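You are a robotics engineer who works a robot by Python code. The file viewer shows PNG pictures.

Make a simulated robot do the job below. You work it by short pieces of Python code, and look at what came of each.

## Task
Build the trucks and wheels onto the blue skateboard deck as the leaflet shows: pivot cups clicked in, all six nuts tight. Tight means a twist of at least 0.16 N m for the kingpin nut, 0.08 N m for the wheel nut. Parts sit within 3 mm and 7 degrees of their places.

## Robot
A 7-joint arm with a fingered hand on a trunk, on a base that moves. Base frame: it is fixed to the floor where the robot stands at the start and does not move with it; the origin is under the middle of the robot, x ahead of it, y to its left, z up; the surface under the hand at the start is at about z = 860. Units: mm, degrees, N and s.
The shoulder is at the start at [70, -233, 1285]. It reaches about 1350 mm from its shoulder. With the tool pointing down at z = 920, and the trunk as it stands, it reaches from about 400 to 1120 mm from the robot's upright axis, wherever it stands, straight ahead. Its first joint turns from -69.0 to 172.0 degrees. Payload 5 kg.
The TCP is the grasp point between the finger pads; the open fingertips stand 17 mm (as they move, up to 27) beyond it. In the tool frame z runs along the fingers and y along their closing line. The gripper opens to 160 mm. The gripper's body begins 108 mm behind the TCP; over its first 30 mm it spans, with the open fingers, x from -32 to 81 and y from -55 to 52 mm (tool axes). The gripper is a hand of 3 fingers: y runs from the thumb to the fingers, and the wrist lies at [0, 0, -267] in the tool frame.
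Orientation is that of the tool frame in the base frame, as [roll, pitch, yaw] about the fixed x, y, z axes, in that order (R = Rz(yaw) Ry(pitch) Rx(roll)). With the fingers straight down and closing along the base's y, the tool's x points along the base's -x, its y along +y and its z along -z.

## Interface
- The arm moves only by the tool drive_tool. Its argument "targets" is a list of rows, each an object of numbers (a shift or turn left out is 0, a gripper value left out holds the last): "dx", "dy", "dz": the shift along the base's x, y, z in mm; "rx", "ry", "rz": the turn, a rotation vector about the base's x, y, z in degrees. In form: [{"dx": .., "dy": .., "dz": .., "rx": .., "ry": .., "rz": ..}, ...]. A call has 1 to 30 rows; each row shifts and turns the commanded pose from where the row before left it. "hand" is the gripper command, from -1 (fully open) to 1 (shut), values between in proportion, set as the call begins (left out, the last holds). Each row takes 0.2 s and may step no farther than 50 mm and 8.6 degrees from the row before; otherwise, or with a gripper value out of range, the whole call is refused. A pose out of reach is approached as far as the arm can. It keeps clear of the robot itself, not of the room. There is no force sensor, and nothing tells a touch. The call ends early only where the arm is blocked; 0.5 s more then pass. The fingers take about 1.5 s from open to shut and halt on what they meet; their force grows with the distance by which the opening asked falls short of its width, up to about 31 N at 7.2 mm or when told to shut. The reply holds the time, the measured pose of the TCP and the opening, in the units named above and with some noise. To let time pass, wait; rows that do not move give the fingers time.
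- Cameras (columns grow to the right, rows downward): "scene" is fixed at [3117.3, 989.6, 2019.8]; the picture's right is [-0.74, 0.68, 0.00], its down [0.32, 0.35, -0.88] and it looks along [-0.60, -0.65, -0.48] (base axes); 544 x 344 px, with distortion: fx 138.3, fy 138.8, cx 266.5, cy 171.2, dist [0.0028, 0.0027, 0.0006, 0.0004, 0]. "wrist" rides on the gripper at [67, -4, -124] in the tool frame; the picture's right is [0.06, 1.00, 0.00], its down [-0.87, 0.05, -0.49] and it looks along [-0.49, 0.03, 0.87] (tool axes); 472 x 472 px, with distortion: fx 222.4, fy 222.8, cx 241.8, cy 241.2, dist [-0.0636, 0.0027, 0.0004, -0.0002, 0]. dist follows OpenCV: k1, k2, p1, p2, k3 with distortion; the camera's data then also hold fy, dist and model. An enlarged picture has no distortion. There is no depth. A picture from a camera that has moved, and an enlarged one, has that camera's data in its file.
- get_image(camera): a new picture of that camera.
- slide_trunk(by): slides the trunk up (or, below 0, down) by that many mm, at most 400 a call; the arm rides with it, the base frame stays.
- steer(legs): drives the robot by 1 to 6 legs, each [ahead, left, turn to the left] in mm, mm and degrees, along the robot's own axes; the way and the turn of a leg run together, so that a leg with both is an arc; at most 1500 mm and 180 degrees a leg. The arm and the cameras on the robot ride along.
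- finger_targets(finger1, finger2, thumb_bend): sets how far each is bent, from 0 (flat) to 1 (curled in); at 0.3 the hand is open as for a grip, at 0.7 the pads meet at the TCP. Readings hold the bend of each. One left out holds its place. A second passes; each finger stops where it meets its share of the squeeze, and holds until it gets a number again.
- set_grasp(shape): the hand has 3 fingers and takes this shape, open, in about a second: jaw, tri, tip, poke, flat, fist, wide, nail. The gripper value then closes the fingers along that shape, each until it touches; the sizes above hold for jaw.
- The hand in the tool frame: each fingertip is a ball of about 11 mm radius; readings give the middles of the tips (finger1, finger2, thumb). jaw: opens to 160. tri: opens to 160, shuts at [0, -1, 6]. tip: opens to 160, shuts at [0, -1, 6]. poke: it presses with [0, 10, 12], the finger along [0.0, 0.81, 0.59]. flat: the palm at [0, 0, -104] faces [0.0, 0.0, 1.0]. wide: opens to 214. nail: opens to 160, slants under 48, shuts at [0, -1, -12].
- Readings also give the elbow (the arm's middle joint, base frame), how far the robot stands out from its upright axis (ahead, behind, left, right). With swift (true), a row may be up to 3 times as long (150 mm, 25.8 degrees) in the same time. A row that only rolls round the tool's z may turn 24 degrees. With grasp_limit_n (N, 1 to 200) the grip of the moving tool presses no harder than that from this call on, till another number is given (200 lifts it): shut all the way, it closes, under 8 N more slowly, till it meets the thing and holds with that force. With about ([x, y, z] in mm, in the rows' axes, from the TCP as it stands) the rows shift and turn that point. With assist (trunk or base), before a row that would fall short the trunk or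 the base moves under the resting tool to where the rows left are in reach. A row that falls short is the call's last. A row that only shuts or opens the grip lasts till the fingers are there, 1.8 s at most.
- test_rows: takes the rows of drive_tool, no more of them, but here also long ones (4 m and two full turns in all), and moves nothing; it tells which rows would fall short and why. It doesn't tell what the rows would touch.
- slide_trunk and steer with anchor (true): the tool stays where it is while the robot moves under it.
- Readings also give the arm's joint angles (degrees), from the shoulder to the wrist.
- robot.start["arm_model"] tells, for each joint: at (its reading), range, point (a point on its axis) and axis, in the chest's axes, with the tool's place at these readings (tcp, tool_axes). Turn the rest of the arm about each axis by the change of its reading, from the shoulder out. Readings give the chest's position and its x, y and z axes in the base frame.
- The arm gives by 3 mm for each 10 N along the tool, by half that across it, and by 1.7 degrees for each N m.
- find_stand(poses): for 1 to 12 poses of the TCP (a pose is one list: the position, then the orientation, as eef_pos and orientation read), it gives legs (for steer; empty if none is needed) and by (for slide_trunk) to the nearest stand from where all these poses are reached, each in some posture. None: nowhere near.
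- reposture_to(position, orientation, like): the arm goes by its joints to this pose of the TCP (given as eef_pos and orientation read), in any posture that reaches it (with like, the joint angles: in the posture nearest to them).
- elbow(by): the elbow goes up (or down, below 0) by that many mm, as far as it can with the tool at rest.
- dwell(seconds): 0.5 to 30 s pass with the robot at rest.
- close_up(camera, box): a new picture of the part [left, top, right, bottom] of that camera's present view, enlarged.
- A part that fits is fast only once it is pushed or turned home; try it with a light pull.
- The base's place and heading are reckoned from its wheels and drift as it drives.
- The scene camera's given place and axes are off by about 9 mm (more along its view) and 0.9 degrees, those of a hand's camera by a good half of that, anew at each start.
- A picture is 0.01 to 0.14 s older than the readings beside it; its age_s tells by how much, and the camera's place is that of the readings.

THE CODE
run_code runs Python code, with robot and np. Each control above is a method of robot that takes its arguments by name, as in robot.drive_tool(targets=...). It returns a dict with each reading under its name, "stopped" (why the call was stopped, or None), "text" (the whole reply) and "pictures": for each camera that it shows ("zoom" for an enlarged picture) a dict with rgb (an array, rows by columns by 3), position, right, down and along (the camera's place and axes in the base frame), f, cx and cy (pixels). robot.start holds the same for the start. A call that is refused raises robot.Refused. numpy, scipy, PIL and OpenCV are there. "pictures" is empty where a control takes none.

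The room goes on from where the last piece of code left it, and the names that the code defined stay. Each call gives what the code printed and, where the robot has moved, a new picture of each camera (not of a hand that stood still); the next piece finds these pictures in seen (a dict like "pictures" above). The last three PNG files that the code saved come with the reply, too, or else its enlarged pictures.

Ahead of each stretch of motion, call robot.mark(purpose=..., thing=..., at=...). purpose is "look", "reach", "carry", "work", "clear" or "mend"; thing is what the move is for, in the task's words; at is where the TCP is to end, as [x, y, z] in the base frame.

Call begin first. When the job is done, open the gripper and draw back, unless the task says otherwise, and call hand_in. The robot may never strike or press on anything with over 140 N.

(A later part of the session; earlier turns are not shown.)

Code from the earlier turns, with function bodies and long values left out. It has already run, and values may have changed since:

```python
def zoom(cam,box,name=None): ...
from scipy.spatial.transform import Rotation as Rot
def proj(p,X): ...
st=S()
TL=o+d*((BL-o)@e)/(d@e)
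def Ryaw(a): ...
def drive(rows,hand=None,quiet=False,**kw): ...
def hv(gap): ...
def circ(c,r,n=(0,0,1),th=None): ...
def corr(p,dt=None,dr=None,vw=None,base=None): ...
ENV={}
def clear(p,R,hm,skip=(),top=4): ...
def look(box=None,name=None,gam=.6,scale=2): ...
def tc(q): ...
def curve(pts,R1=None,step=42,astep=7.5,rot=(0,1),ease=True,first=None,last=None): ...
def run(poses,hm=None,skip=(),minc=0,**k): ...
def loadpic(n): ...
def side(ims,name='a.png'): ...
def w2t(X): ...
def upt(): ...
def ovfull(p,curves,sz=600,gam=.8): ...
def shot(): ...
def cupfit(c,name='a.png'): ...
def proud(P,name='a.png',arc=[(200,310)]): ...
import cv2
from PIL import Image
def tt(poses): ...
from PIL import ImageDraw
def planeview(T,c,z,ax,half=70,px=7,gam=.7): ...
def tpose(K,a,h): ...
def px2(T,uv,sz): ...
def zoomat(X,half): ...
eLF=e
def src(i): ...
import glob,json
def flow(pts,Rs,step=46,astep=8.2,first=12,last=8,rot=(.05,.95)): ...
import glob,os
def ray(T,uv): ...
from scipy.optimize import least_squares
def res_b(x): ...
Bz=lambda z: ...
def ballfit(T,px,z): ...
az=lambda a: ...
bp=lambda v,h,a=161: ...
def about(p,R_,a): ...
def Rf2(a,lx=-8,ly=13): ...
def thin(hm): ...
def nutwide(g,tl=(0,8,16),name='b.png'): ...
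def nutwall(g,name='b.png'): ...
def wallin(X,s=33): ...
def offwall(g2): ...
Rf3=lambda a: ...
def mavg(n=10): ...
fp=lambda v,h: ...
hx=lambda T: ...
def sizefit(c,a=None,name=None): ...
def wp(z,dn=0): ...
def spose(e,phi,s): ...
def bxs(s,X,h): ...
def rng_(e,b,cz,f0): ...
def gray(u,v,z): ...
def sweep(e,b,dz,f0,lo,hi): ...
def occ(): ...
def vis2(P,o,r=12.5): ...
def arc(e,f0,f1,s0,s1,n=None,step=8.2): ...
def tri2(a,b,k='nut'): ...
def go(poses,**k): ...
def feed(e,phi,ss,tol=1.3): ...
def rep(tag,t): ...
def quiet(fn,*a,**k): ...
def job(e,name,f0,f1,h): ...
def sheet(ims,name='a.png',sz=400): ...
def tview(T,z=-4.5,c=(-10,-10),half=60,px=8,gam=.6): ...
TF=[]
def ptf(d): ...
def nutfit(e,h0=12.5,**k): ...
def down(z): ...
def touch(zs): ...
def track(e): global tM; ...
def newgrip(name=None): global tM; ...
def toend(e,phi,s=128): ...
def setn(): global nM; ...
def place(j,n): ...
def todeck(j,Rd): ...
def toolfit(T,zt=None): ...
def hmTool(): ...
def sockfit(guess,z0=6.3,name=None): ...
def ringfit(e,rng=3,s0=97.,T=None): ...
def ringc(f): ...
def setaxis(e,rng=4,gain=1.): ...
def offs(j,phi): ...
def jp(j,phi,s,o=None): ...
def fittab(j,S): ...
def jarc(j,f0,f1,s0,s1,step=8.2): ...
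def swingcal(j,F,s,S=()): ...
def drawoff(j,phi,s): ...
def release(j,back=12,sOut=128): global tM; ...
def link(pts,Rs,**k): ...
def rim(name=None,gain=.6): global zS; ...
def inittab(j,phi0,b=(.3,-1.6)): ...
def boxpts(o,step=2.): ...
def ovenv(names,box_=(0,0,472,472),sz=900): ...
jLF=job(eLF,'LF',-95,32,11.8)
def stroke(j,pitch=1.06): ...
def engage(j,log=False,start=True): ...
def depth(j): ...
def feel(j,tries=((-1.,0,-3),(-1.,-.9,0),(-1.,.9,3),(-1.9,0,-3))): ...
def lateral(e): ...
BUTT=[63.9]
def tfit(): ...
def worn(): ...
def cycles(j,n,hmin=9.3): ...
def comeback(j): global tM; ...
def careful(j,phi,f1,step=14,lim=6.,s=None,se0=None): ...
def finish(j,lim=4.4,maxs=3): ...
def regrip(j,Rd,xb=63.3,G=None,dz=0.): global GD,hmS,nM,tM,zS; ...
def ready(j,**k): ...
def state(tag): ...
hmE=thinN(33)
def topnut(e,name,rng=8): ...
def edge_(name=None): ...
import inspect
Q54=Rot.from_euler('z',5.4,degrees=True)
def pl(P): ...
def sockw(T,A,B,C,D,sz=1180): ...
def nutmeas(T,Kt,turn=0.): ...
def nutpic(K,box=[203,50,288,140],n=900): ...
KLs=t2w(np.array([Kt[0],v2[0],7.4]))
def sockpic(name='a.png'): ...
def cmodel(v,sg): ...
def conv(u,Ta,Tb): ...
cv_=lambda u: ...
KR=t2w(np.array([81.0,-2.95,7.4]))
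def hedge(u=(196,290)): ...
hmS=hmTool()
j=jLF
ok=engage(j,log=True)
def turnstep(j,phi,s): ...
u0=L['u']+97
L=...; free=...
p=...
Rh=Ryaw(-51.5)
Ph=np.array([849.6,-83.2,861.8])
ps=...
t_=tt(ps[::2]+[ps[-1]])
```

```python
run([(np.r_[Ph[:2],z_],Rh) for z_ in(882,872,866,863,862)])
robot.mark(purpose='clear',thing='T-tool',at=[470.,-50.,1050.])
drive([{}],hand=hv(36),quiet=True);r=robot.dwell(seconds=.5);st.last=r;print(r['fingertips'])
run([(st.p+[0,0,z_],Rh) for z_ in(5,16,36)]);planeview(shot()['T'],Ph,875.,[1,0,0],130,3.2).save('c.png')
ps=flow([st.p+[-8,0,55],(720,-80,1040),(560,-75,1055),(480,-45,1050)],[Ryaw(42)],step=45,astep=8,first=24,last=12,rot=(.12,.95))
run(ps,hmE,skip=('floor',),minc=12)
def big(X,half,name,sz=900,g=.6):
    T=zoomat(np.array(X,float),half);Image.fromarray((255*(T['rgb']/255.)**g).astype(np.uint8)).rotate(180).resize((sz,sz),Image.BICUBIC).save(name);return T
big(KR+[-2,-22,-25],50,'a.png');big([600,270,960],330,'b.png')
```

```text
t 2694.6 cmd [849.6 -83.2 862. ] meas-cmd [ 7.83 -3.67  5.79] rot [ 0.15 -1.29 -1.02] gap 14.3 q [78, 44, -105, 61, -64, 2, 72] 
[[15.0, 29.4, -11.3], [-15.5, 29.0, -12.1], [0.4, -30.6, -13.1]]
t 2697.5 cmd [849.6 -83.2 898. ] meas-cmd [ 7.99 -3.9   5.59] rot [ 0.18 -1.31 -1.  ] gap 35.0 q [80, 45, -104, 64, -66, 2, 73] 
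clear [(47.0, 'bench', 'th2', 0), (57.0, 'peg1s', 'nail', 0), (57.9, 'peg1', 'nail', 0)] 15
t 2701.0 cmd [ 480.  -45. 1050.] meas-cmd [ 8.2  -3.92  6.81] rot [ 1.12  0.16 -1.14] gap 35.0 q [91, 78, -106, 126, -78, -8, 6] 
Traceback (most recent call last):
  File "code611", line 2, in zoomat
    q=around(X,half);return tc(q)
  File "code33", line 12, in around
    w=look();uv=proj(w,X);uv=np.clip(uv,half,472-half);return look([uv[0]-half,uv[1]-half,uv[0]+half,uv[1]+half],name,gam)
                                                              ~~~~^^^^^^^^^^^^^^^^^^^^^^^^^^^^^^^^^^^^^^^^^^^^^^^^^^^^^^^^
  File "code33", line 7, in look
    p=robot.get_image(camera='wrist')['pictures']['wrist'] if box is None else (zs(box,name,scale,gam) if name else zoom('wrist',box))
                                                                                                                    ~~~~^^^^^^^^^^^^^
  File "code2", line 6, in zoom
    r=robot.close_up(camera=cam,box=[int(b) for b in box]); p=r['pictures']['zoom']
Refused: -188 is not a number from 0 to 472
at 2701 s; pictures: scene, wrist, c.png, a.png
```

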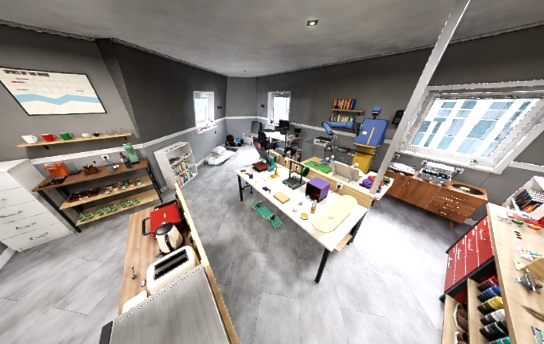

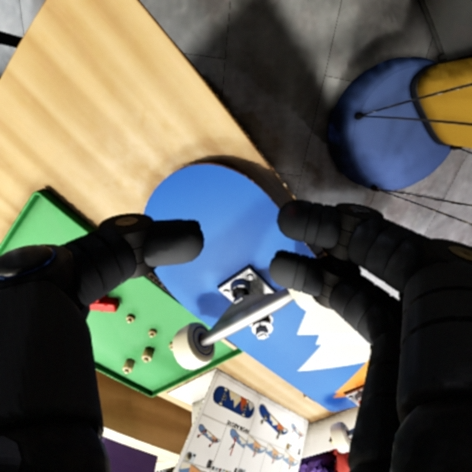

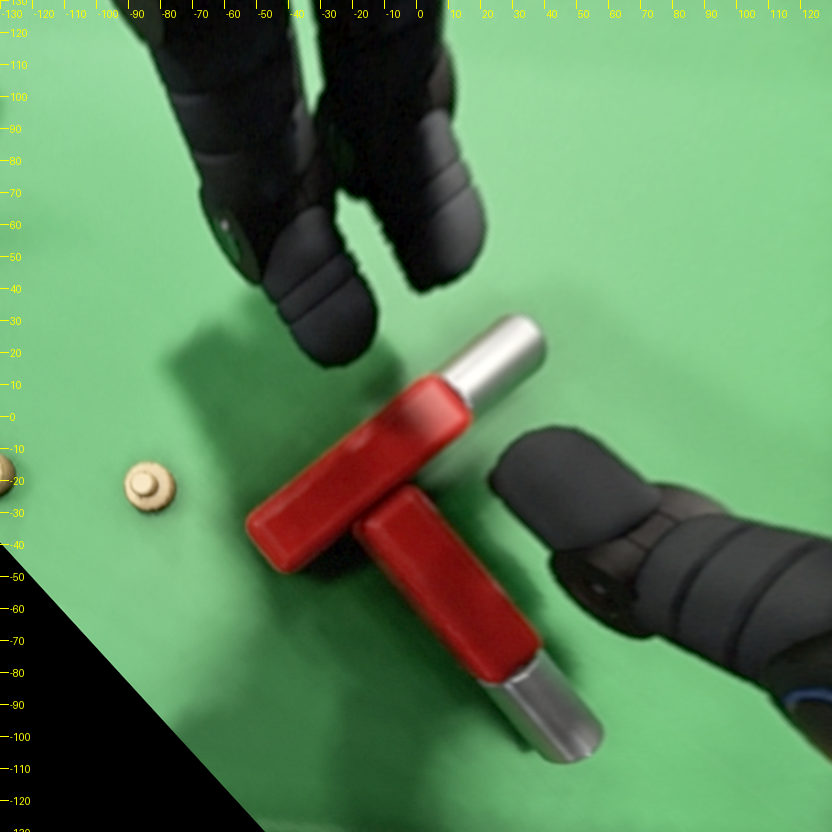

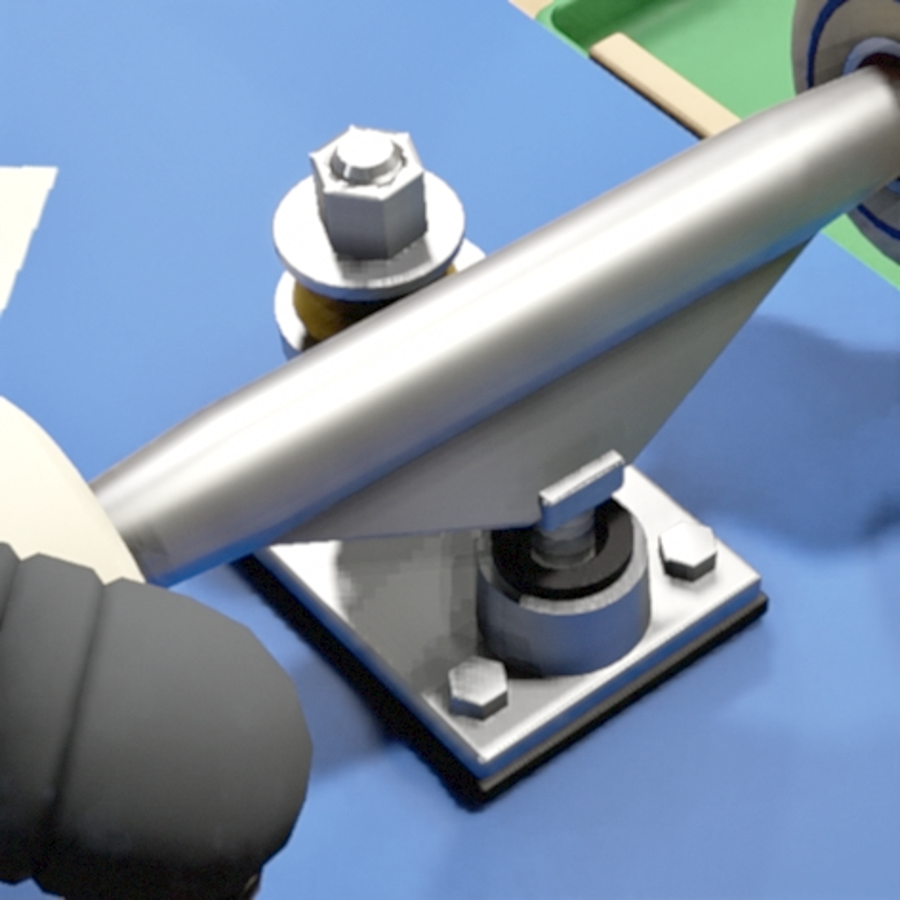

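```python
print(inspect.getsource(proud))
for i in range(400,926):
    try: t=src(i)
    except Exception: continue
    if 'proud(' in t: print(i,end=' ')
print()
XL=np.array([622.,497,952]);cand=[]
for f in glob.glob('pics/*_zoom.json')+glob.glob('pics/*_wrist.json'):
    try: d=json.load(open(f))
    except Exception: continue
    d={k:(np.array(v) if isinstance(v,list) else v) for k,v in d.items()};v=d['position']-XL;L_=np.linalg.norm(v)
    if L_<420 and -v@d['along']>30:
        uv=proj(d,XL)
        if 10<uv[0]<462 and 10<uv[1]<462: cand.append((int(os.path.basename(f).split('_')[0]),round(d['f']/L_,1),f[5:-5],np.round(v).tolist()))
cand.sort();print(len(cand),cand[0][:3],cand[-1][:3]);print([(c[0],c[1]) for c in cand if c[1]>3.5][-70:])
big(KR+[-3,-41,-42],22,'a.png')
```

```text
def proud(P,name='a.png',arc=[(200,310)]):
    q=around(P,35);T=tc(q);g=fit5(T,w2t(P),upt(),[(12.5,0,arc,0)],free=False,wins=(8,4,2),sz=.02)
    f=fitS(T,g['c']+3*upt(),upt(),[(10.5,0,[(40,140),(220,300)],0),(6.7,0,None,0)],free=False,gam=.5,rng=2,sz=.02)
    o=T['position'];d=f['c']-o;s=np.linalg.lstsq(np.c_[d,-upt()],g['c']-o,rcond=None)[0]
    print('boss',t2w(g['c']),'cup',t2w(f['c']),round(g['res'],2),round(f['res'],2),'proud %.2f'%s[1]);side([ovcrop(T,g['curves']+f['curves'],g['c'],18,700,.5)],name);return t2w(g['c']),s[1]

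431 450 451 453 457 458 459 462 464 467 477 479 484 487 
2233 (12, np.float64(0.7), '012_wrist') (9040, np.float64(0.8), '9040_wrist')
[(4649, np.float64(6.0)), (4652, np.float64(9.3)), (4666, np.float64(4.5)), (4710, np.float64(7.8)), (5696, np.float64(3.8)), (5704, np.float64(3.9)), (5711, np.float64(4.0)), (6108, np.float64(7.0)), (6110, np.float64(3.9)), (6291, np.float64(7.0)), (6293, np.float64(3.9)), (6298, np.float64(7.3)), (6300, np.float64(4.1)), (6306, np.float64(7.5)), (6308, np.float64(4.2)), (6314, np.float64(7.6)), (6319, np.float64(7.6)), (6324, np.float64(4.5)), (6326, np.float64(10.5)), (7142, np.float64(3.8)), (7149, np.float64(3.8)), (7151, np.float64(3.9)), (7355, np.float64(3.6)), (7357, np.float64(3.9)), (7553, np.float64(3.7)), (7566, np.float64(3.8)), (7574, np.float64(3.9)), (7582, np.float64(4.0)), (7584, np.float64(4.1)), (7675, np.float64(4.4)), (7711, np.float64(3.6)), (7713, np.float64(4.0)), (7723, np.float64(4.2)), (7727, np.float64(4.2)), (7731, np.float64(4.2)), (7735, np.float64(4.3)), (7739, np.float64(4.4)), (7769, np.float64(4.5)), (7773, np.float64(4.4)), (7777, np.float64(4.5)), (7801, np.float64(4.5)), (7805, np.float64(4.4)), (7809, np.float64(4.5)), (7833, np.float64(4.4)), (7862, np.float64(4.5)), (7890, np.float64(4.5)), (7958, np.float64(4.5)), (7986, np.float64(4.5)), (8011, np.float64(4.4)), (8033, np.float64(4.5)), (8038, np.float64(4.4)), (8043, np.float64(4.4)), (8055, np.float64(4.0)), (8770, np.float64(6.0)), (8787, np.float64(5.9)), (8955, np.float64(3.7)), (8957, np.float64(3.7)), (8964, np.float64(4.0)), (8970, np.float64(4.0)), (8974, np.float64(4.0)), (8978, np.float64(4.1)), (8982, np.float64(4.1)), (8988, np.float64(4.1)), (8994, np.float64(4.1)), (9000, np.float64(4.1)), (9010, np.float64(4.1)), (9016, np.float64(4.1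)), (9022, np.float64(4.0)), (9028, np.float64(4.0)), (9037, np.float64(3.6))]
at 2701 s; pictures: a.png
```

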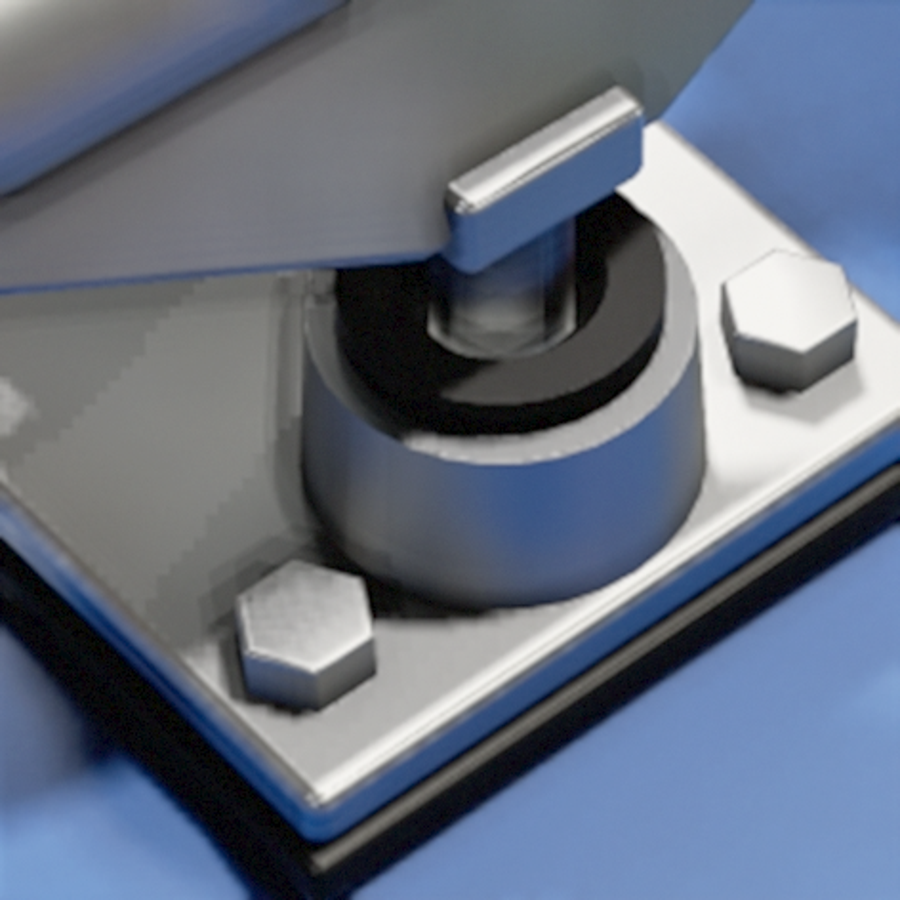

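```python
c2=[c for c in cand if c[0]>8700 and c[0]<8830 and c[1]>2.5];print([(c[0],c[1],c[3]) for c in c2])
pk=[n for n in range(8740,8830) if os.path.exists('pics/%d_zoom.json'%n) and abs(json.load(open('pics/%d_zoom.json'%n))['f']-1166)<25]
for n in pk: d=json.load(open('pics/%d_zoom.json'%n));print(n,round(d['f']),round(d['cx']),round(d['cy']),np.round(d['position']))
nL=[n for n in pk if json.load(open('pics/%d_zoom.json'%n))['cx']<100][-1];TL=tc(loadpic('%d_zoom'%nL));print(nL,TL['rgb'].shape)
def cupfit(T,up,sz,P,c0):
    """P: picture points (turned 180 deg) on boss rim, flange foot, flange top"""
    o=np.array(T['position']);D=[[ray(T,*px2(T,(sz-1-u,sz-1-v),sz))[1] for u,v in pts_] for pts_ in P]
    def f(v):
        r=[]
        for rr,h,Ds in zip((12.5,v[5],v[5]),(0,v[3],v[4]),D):
            cc=v[:3]+h*up
            for d_ in Ds: X=o+d_*((cc-o)@up)/(d_@up);r.append((np.linalg.norm(X-cc)-rr)*abs(d_@up)/np.linalg.norm(d_))
        return np.r_[r,(v[:3]-c0)*.01,(v[5]-10.5)*2]
    s=least_squares(f,np.r_[c0,0,3,10.5]);v=s.x;cur=[proj(T,circ(v[:3]+h*up,rr,up,np.linspace(0,6.28,90))) for rr,h in((12.5,0),(v[5],v[3]),(v[5],v[4]))];print('centre',v[:3].round(1),'foot %.2f top %.2f r %.2f res %.2f'%(v[3],v[4],v[5],np.abs(s.fun).max()));return cur
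RL_,PL_=tpose(KLs,47.2,-9)[1],tpose(KLs,47.2,-9)[0]
curL=cupfit(TL,np.array([-1.,0,0]),800,[[(224,574),(240,591),(295,609),(380,617),(450,614),(500,607),(240,550)],[(260,568),(285,588),(325,600),(400,605),(470,600),(503,592)],[(264,503),(285,481),(330,466),(285,525),(325,538),(400,543),(470,536),(508,524)]],RL_.inv().apply(np.array([622.,497,950])-PL_))
TRc=zoomat(KR+[-3,-41,-42],22)
curR=cupfit(TRc,upt(),900,[[(305,330),(335,400),(410,450),(500,464),(600,443),(670,390),(698,315),(680,245)],[(440,430),(500,434),(570,422),(630,385),(662,330)],[(445,396),(500,403),(570,391),(630,352),(665,280),(650,225),(615,196),(335,285)]],w2t(KR+[-3,-41,-40]))
side([ovfull(TL,curL,750).rotate(180),ovfull(TRc,curR,750).rotate(180)])
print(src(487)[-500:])
```

```text
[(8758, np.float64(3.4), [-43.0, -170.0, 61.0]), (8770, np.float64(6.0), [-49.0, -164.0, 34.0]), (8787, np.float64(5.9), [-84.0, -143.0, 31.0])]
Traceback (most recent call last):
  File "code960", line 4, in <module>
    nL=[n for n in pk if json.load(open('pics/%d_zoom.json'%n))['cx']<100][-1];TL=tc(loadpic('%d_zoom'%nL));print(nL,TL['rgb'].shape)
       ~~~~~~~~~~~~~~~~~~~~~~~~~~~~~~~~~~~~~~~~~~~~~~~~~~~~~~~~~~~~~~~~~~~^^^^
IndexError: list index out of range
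at 2701 s; pictures: none, as the robot has not moved
```

```python
pk=[]
for n in range(8780,8800):
    if os.path.exists('pics/%d_zoom.json'%n):
        d=json.load(open('pics/%d_zoom.json'%n));pk.append((n,round(d['f']),round(d['cx']),round(d['cy'])))
print(pk);nL=8787;TL=tc(loadpic('%d_zoom'%nL));print(nL,TL['rgb'].shape)
def cupfit(T,up,sz,P,c0):
    o=np.array(T['position']);D=[[ray(T,*px2(T,(sz-1-u,sz-1-v),sz))[1] for u,v in pts_] for pts_ in P]
    def f(v):
        r=[]
        for rr,h,Ds in zip((12.5,v[5],v[5]),(0,v[3],v[4]),D):
            cc=v[:3]+h*up
            for d_ in Ds: X=o+d_*((cc-o)@up)/(d_@up);r.append((np.linalg.norm(X-cc)-rr)*abs(d_@up)/np.linalg.norm(d_))
        return np.r_[r,(v[:3]-c0)*.01,(v[5]-10.5)*2]
    s=least_squares(f,np.r_[c0,0,3,10.5]);v=s.x;cur=[proj(T,circ(v[:3]+h*up,rr,up,np.linspace(0,6.28,90))) for rr,h in((12.5,0),(v[5],v[3]),(v[5],v[4]))];print('centre',v[:3].round(1),'foot %.2f top %.2f r %.2f res %.2f'%(v[3],v[4],v[5],np.abs(s.fun).max()));return cur
RL_,PL_=tpose(KLs,47.2,-9)[1],tpose(KLs,47.2,-9)[0]
curL=cupfit(TL,np.array([-1.,0,0]),800,[[(224,574),(240,591),(295,609),(380,617),(450,614),(500,607),(240,550)],[(260,568),(285,588),(325,600),(400,605),(470,600),(503,592)],[(264,503),(285,481),(330,466),(285,525),(325,538),(400,543),(470,536),(508,524)]],RL_.inv().apply(np.array([622.,497,950])-PL_))
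TRc=zoomat(KR+[-3,-41,-42],22)
curR=cupfit(TRc,upt(),900,[[(305,330),(335,400),(410,450),(500,464),(600,443),(670,390),(698,315),(680,245)],[(440,430),(500,434),(570,422),(630,385),(662,330)],[(445,396),(500,403),(570,391),(630,352),(665,280),(650,225),(615,196),(335,285)]],w2t(KR+[-3,-41,-40]))
side([ovfull(TL,curL,750).rotate(180),ovfull(TRc,curR,750).rotate(180)])
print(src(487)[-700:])
```

```text
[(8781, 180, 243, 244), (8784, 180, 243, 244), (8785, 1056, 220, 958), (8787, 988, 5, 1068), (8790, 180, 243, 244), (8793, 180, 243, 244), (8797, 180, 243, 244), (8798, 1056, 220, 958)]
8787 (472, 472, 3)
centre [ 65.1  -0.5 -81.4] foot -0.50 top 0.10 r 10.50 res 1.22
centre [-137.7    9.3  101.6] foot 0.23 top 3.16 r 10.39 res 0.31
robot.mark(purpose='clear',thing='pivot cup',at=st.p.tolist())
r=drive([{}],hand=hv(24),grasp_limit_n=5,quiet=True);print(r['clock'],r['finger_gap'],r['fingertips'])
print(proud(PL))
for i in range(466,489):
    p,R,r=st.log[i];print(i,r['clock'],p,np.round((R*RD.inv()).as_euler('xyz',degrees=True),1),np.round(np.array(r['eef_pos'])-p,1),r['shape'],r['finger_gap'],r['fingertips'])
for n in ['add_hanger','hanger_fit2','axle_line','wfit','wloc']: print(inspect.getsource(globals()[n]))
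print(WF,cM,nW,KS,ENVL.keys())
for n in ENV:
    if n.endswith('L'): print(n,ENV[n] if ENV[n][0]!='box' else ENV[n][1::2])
at 2701 s; pictures: a.png
```

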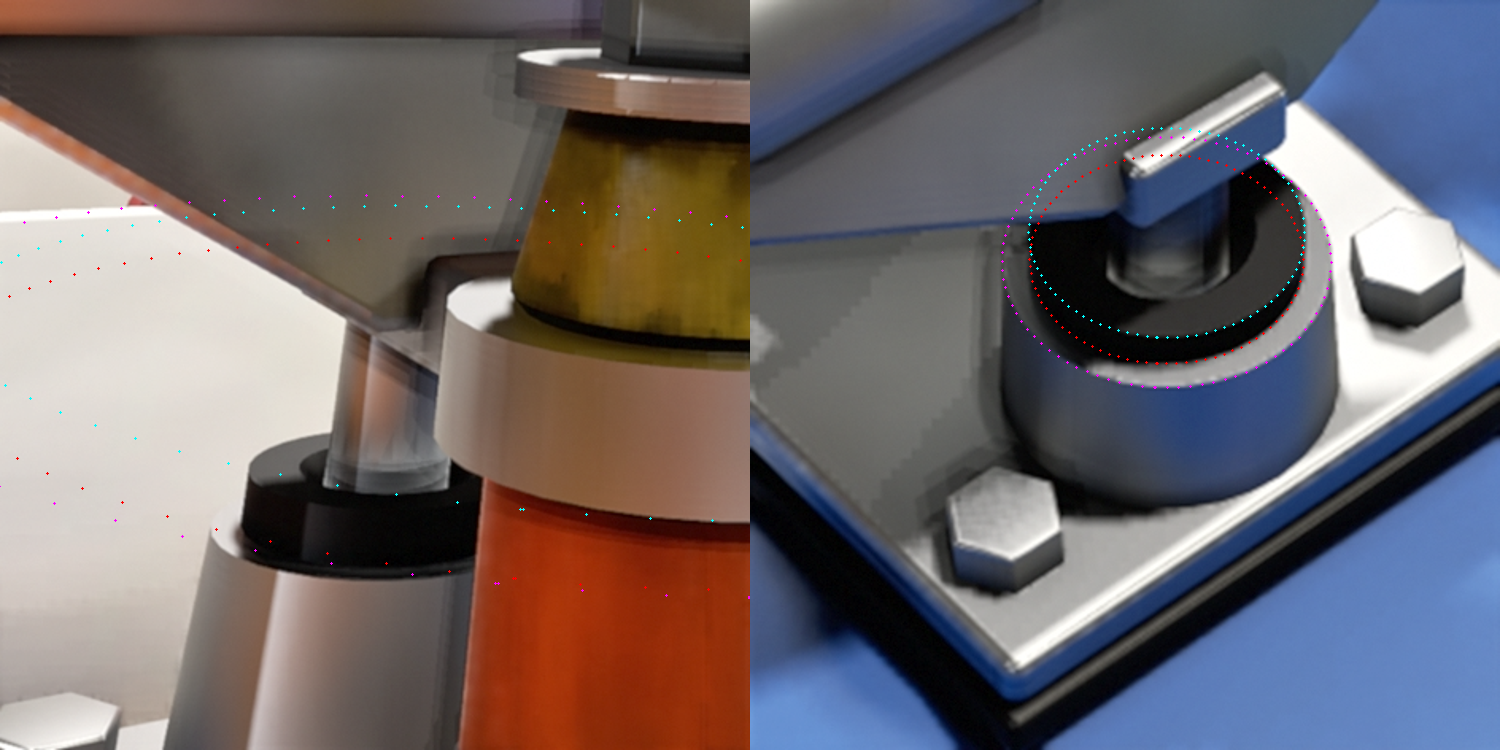

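```python
def cupfit(T,up,sz,P,c0):
    U=[np.array([px2(T,(sz-1-u,sz-1-v),sz) for u,v in pts_]) for pts_ in P];th=np.linspace(0,2*np.pi,1500)
    def f(v):
        r=[]
        for rr,h,uu in zip((12.5,v[5],v[5]),(0,v[3],v[4]),U):
            C=proj(T,circ(v[:3]+h*up,rr,up,th));D=uu[:,None]-C[None];i=np.linalg.norm(D,axis=2).argmin(1);t=C[(i+1)%1499]-C[i-1];t/=np.linalg.norm(t,axis=1)[:,None];d=uu-C[i];r+=list(d[:,0]*t[:,1]-d[:,1]*t[:,0])
        return np.r_[r,(v[:3]-c0)*.15,(v[5]-10.45)*5]
    s=least_squares(f,np.r_[c0,0,3,10.5]);v=s.x;cur=[proj(T,circ(v[:3]+h*up,rr,up,np.linspace(0,6.28,90))) for rr,h in((12.5,0),(v[5],v[3]),(v[5],v[4]))];print('centre',v[:3].round(1),c0.round(1),'foot %.2f top %.2f r %.2f res %.2f'%(v[3],v[4],v[5],np.abs(s.fun).max()));return cur
o_,d_=ray(TL,*px2(TL,(799-405,799-568),800));c0=RL_.inv().apply(np.array([622.,497,950])-PL_);c0=o_+d_*(c0[2]-o_[2])/d_[2]
curL=cupfit(TL,np.array([-1.,0,0]),800,[[(224,574),(240,591),(295,609),(380,617),(450,614),(500,607),(240,550)],[(260,568),(285,588),(325,600),(400,605),(470,600),(503,592)],[(264,503),(285,481),(330,466),(285,525),(325,538),(400,543),(470,536),(508,524)]],c0)
I=Image.fromarray((255*(TL['rgb']/255.)**.4).astype(np.uint8)).rotate(180).resize((800,800),Image.BICUBIC).crop((190,400,560,700)).resize((1110,900),Image.BICUBIC);I.save('b.png')
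ovfull(TL,curL,800).rotate(180).crop((190,400,560,700)).resize((1110,900),Image.BICUBIC).save('a.png')
```

```text
centre [106.   26.2  62.2] [100.6  21.4  40.7] foot 0.20 top 3.76 r 10.38 res 3.78
at 2701 s; pictures: b.png, a.png
```

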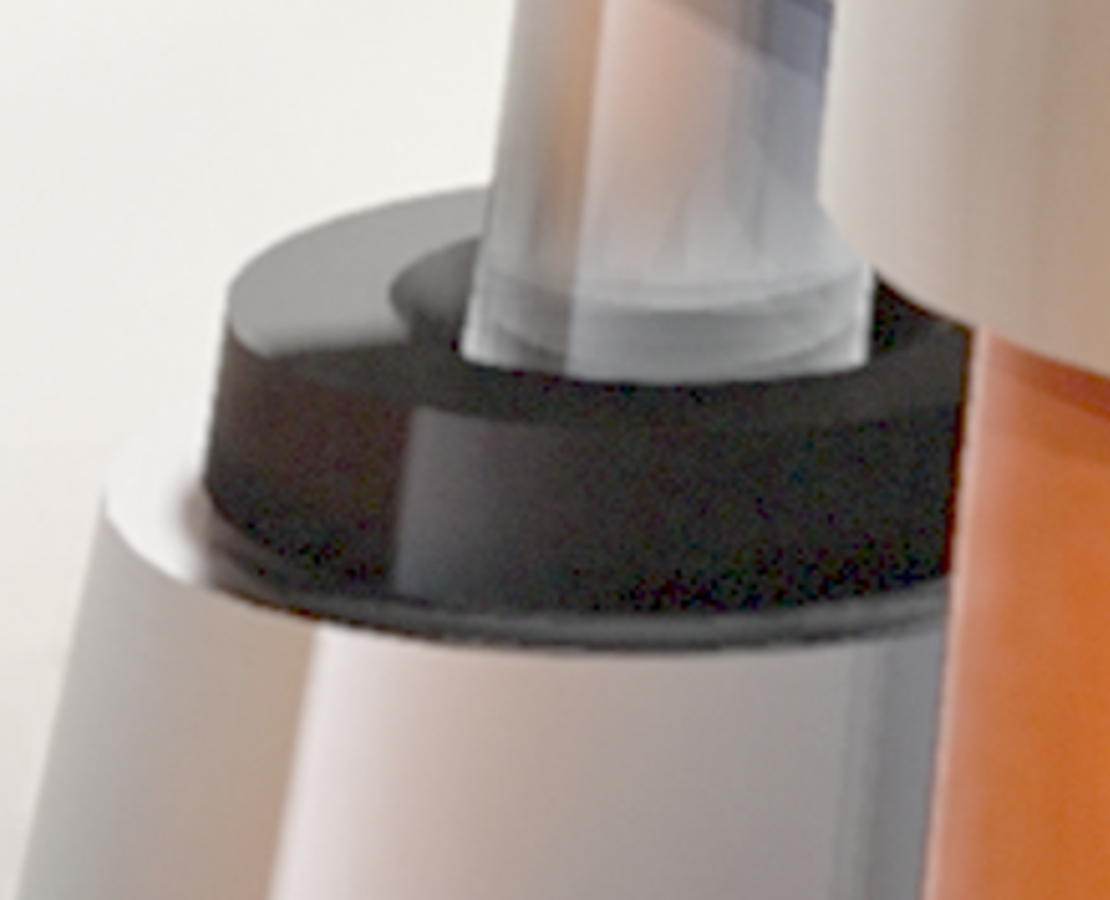

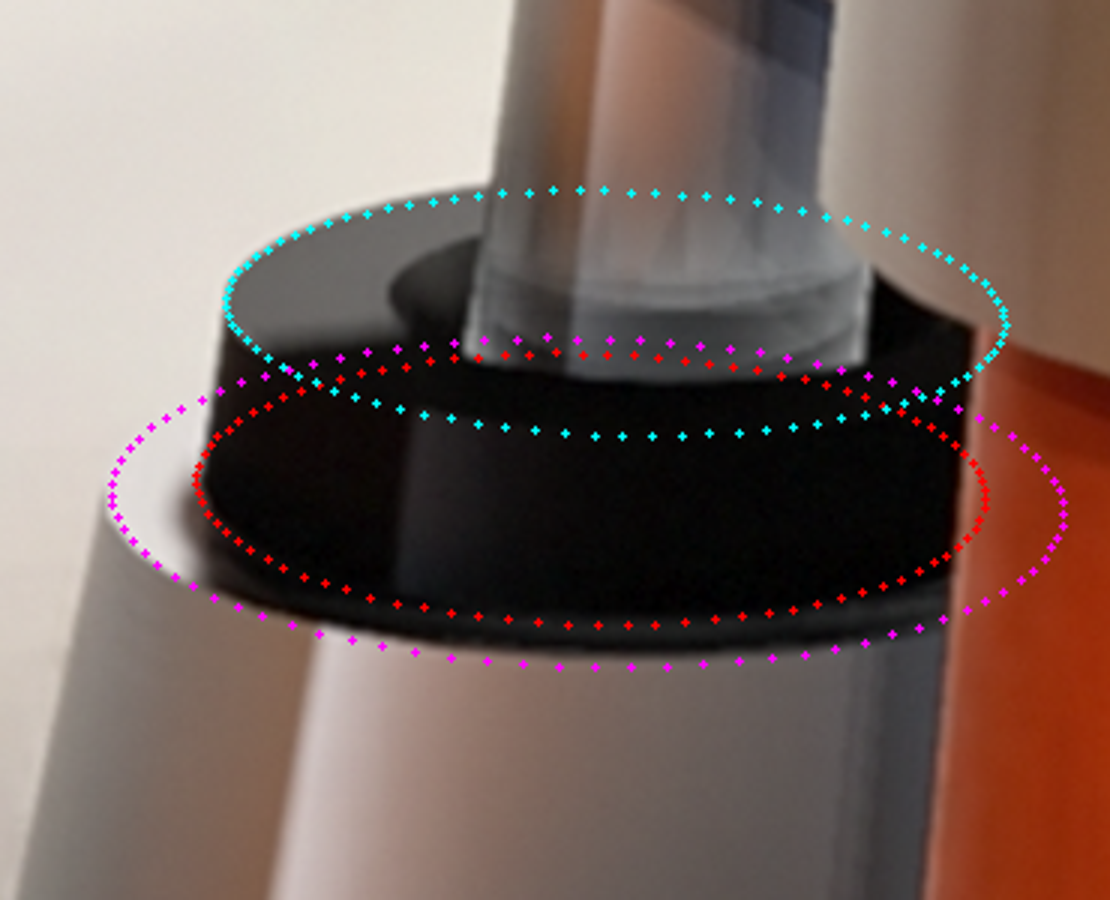

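```python
def vrect(name,X,half=19,px=11,g=.42):
    d=corr(loadpic(name));v=np.array(d['position'])-X;el=np.degrees(np.arcsin(v[2]/np.linalg.norm(v)));h=v.copy();h[2]=0;h/=np.linalg.norm(h);rt=np.cross([0,0,1.],h)
    g_=np.arange(-half,half,1/px);U,V=np.meshgrid(g_,g_);P=X+10.5*h+U.reshape(-1,1)*rt-V.reshape(-1,1)*np.array([0,0,1.])
    uv=proj(d,P).astype(np.float32).reshape(len(g_),len(g_),2);I=cv2.remap(d['rgb'],uv[...,0],uv[...,1],cv2.INTER_CUBIC)
    im=Image.fromarray((255*(I/255.)**g).astype(np.uint8));ImageDraw.Draw(im).text((4,4),'%s el %.0f az %.0f %.1f px/mm'%(name,el,np.degrees(np.arctan2(h[1],h[0])),d['f']/np.linalg.norm(v)),fill=(255,0,0));return im
Xm=np.array([628.,494,957]);c3=[]
for n,res_,nm_,v in cand:
    v=np.array(v);el=np.degrees(np.arcsin(v[2]/np.linalg.norm(v)))
    if res_>3.9 and el<58 and n>1500: c3.append((n,res_,round(el),round(np.degrees(np.arctan2(v[1],v[0]))),nm_))
sel=[]
for c_ in sorted(c3,key=lambda c:-c[1]):
    if all(abs(c_[0]-m[0])>14 for m in sel): sel.append(c_)
sel=sorted(sel[:16]);print([(c[0],float(c[1]),c[2],c[3]) for c in sel])
W=Image.new('RGB',(4*396,4*396))
for i,c_ in enumerate(sel): W.paste(vrect(c_[4],Xm,33,6),(396*(i%4),396*(i//4)))
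W.save('a.png')
```

```text
[(2323, 9.6, 57, -86), (2340, 10.3, 56, -68), (2355, 10.2, 55, -92), (2390, 9.7, 58, -107), (3157, 11.9, 45, -119), (3753, 10.4, 58, -77), (4031, 10.4, 57, -69), (4064, 10.5, 56, -67), (4084, 10.5, 56, -67), (4107, 10.6, 57, -68), (4136, 10.5, 56, -71), (4151, 10.5, 57, -71), (4178, 10.7, 58, -76), (4630, 9.1, 42, -15), (4645, 9.3, 42, -15), (6326, 10.5, 20, 3)]
at 2701 s; pictures: a.png
```

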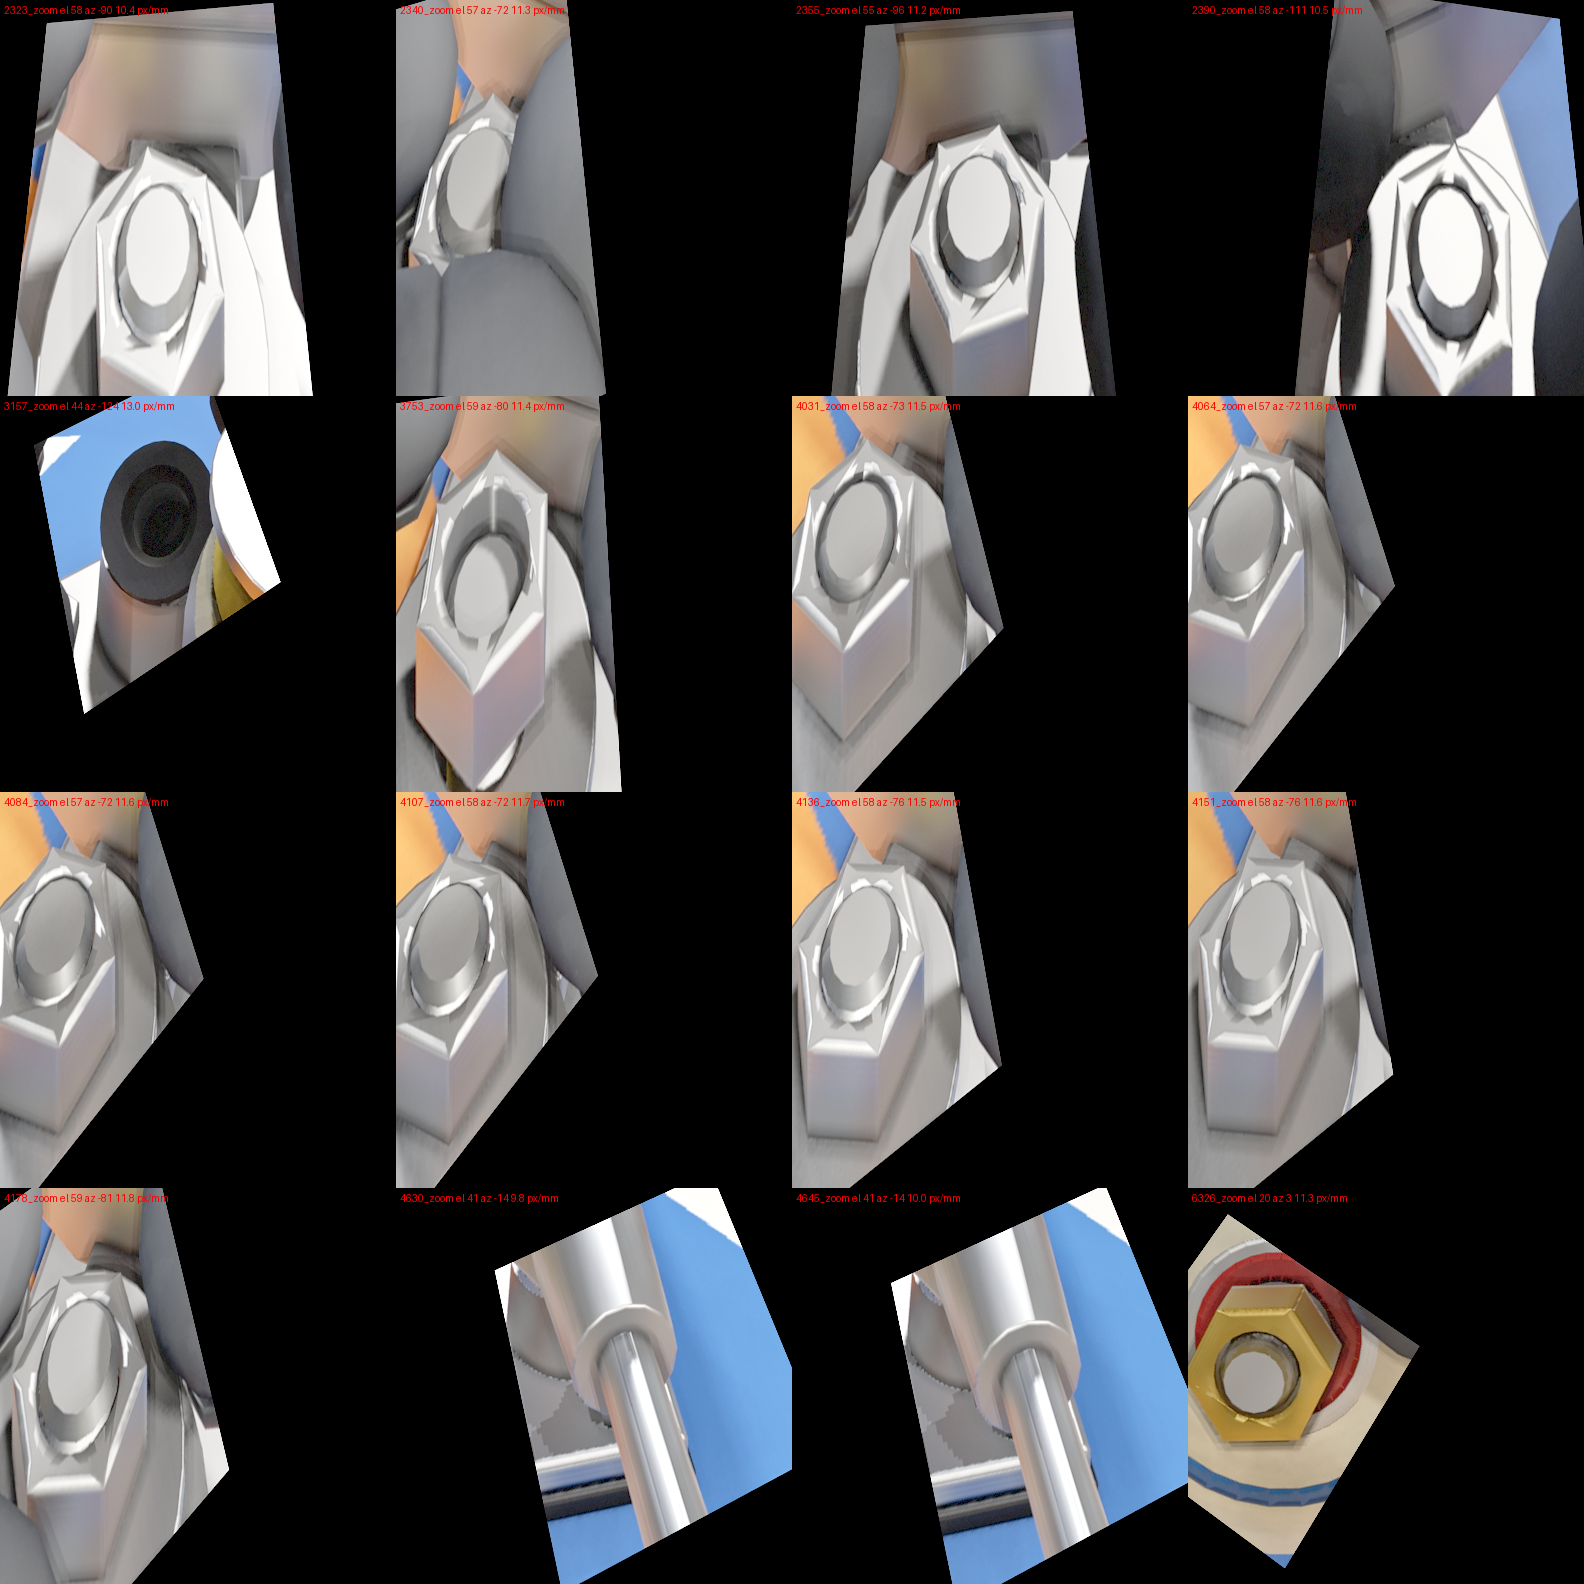

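```python
c4=[]
for n,res_,nm_,v in cand:
    v=np.array(v);el=np.degrees(np.arcsin(v[2]/np.linalg.norm(v)));az_=np.degrees(np.arctan2(v[1],v[0]))
    if res_>2.4 and el<32 and -170<az_<-30 and n>3100: c4.append((n,float(res_),round(el),round(az_),nm_))
print([c[:4] for c in c4])
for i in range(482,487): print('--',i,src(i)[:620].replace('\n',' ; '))
best=sorted(c4,key=lambda c:-c[1])[:6];W=Image.new('RGB',(3*528,2*528))
for i,c_ in enumerate(sorted(best)): W.paste(vrect(c_[4],np.array([628.,494,960]),24,11),(528*(i%3),528*(i//3)))
W.save('a.png')
```

```text
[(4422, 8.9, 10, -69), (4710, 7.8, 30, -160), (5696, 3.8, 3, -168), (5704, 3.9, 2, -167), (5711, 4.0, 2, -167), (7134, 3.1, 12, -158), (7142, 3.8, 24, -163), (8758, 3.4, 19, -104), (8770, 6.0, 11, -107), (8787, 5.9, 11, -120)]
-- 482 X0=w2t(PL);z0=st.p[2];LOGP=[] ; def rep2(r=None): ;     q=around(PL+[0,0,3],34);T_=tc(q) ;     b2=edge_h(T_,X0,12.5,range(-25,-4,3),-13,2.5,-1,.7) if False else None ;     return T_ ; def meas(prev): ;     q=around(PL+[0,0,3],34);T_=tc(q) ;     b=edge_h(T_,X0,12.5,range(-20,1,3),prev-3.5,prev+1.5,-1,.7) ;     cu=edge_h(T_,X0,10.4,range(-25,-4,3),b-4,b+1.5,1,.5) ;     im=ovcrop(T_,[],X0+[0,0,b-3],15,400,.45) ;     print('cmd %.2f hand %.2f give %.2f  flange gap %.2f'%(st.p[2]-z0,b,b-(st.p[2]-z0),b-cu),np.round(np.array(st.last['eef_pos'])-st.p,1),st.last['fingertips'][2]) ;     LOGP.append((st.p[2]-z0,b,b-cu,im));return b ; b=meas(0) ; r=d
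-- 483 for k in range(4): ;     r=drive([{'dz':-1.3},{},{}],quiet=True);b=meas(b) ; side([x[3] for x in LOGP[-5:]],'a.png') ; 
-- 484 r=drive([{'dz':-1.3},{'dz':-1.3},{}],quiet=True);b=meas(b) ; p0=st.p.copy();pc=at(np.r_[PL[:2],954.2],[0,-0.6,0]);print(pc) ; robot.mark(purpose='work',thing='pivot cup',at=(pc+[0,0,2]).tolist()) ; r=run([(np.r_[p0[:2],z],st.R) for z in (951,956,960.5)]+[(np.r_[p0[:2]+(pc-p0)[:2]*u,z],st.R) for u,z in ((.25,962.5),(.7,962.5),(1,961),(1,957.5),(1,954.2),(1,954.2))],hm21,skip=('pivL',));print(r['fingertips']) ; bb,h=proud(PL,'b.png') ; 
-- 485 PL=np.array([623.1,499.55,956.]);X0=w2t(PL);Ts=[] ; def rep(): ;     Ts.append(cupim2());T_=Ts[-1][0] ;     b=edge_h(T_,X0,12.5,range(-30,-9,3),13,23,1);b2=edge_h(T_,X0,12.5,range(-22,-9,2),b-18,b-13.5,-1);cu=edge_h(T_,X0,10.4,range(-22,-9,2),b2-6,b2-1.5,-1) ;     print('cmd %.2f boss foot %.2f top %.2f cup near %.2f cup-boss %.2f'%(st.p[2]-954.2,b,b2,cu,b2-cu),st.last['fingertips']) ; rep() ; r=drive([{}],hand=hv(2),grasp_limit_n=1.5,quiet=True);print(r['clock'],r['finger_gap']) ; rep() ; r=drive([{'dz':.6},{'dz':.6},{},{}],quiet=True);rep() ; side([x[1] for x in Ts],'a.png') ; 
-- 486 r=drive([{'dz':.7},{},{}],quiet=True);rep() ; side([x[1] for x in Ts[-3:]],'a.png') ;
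at 2701 s; pictures: a.png
```

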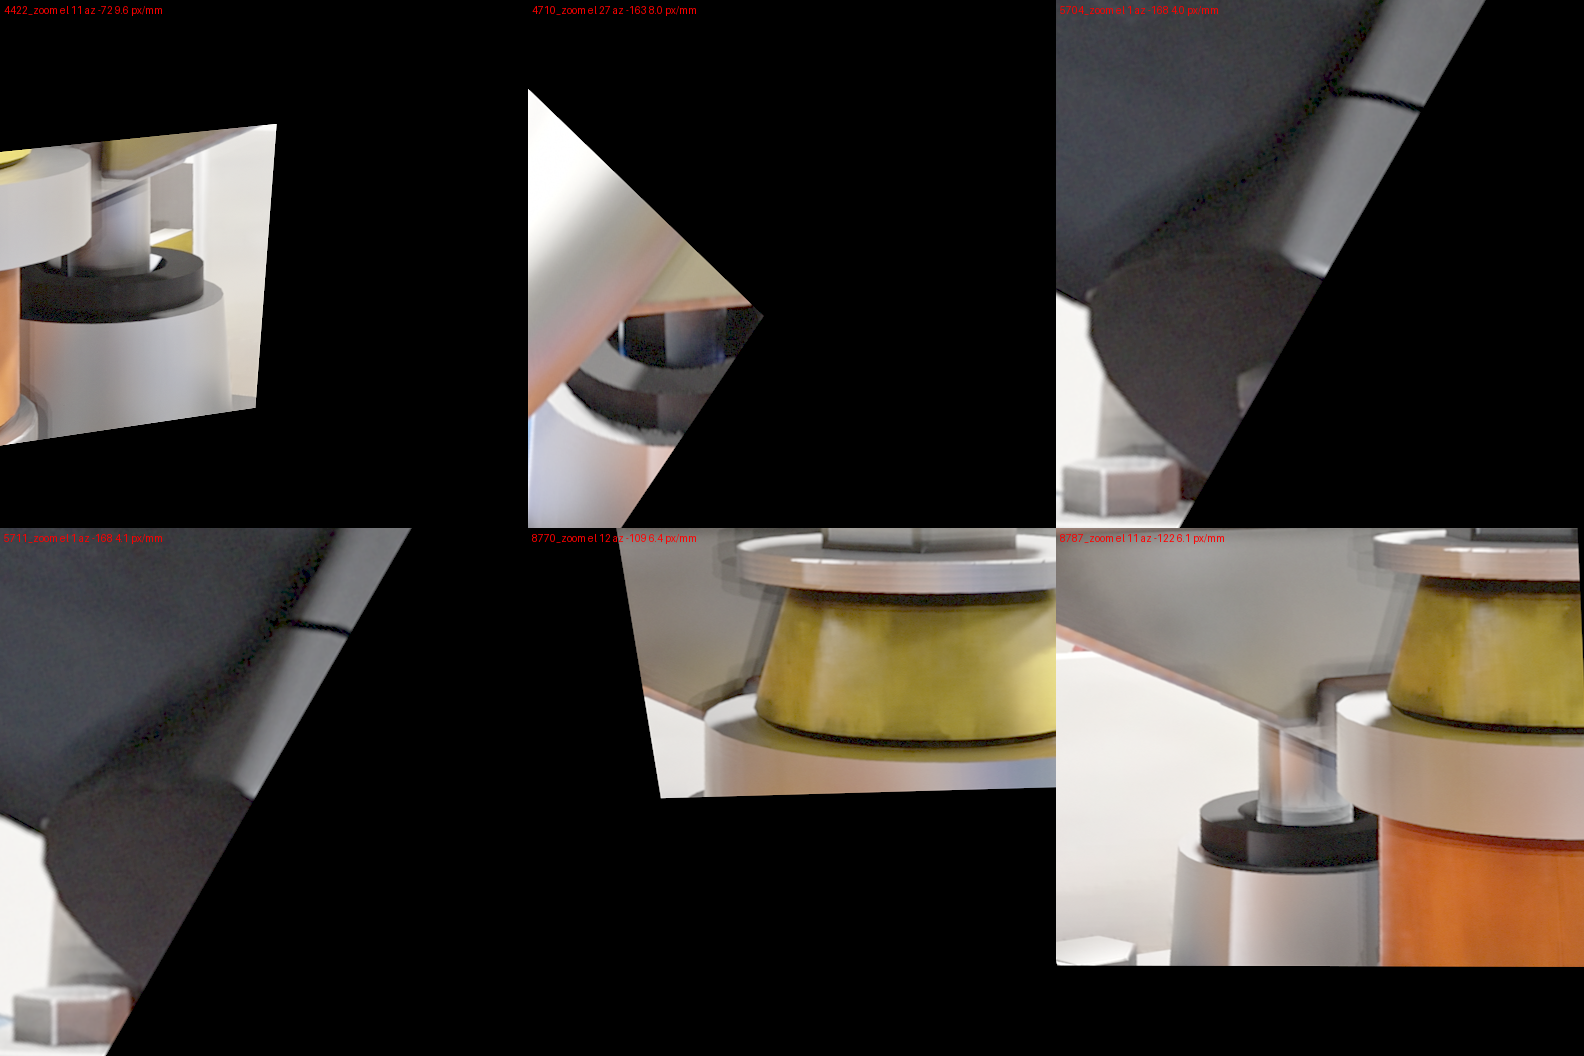

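```python
Pe=np.array([440.,-20,1170])
robot.mark(purpose='clear',thing='skateboard',at=list(map(float,Pe)))
ps=curve([Pe],Ryaw(52)*Rot.from_euler('y',0,degrees=True),step=30,astep=6,first=14,last=10)
run(ps+[ps[-1]],hand=-1);print(st.last['finger_gap'])
p=zoom('wrist',[100,170,400,470]);Image.fromarray((255*(p['rgb']/255.)**.75).astype(np.uint8)).rotate(180).resize((1100,1100),Image.BICUBIC).save('a.png')
p=robot.close_up(camera='scene',box=[305,135,385,195])['pictures']['zoom'];Image.fromarray(p['rgb']).resize((1000,int(1000*p['rgb'].shape[0]/p['rgb'].shape[1])),Image.BICUBIC).save('b.png')
```

```text
t 2703.2 cmd [ 440.  -20. 1170.] meas-cmd [ 7.98 -3.83  6.23] rot [ 1.24  0.26 -1.36] gap 159.2 q [126, 79, -127, 137, -84, 4, 5] 
159.2
at 2703 s; pictures: scene, wrist, a.png, b.png
```

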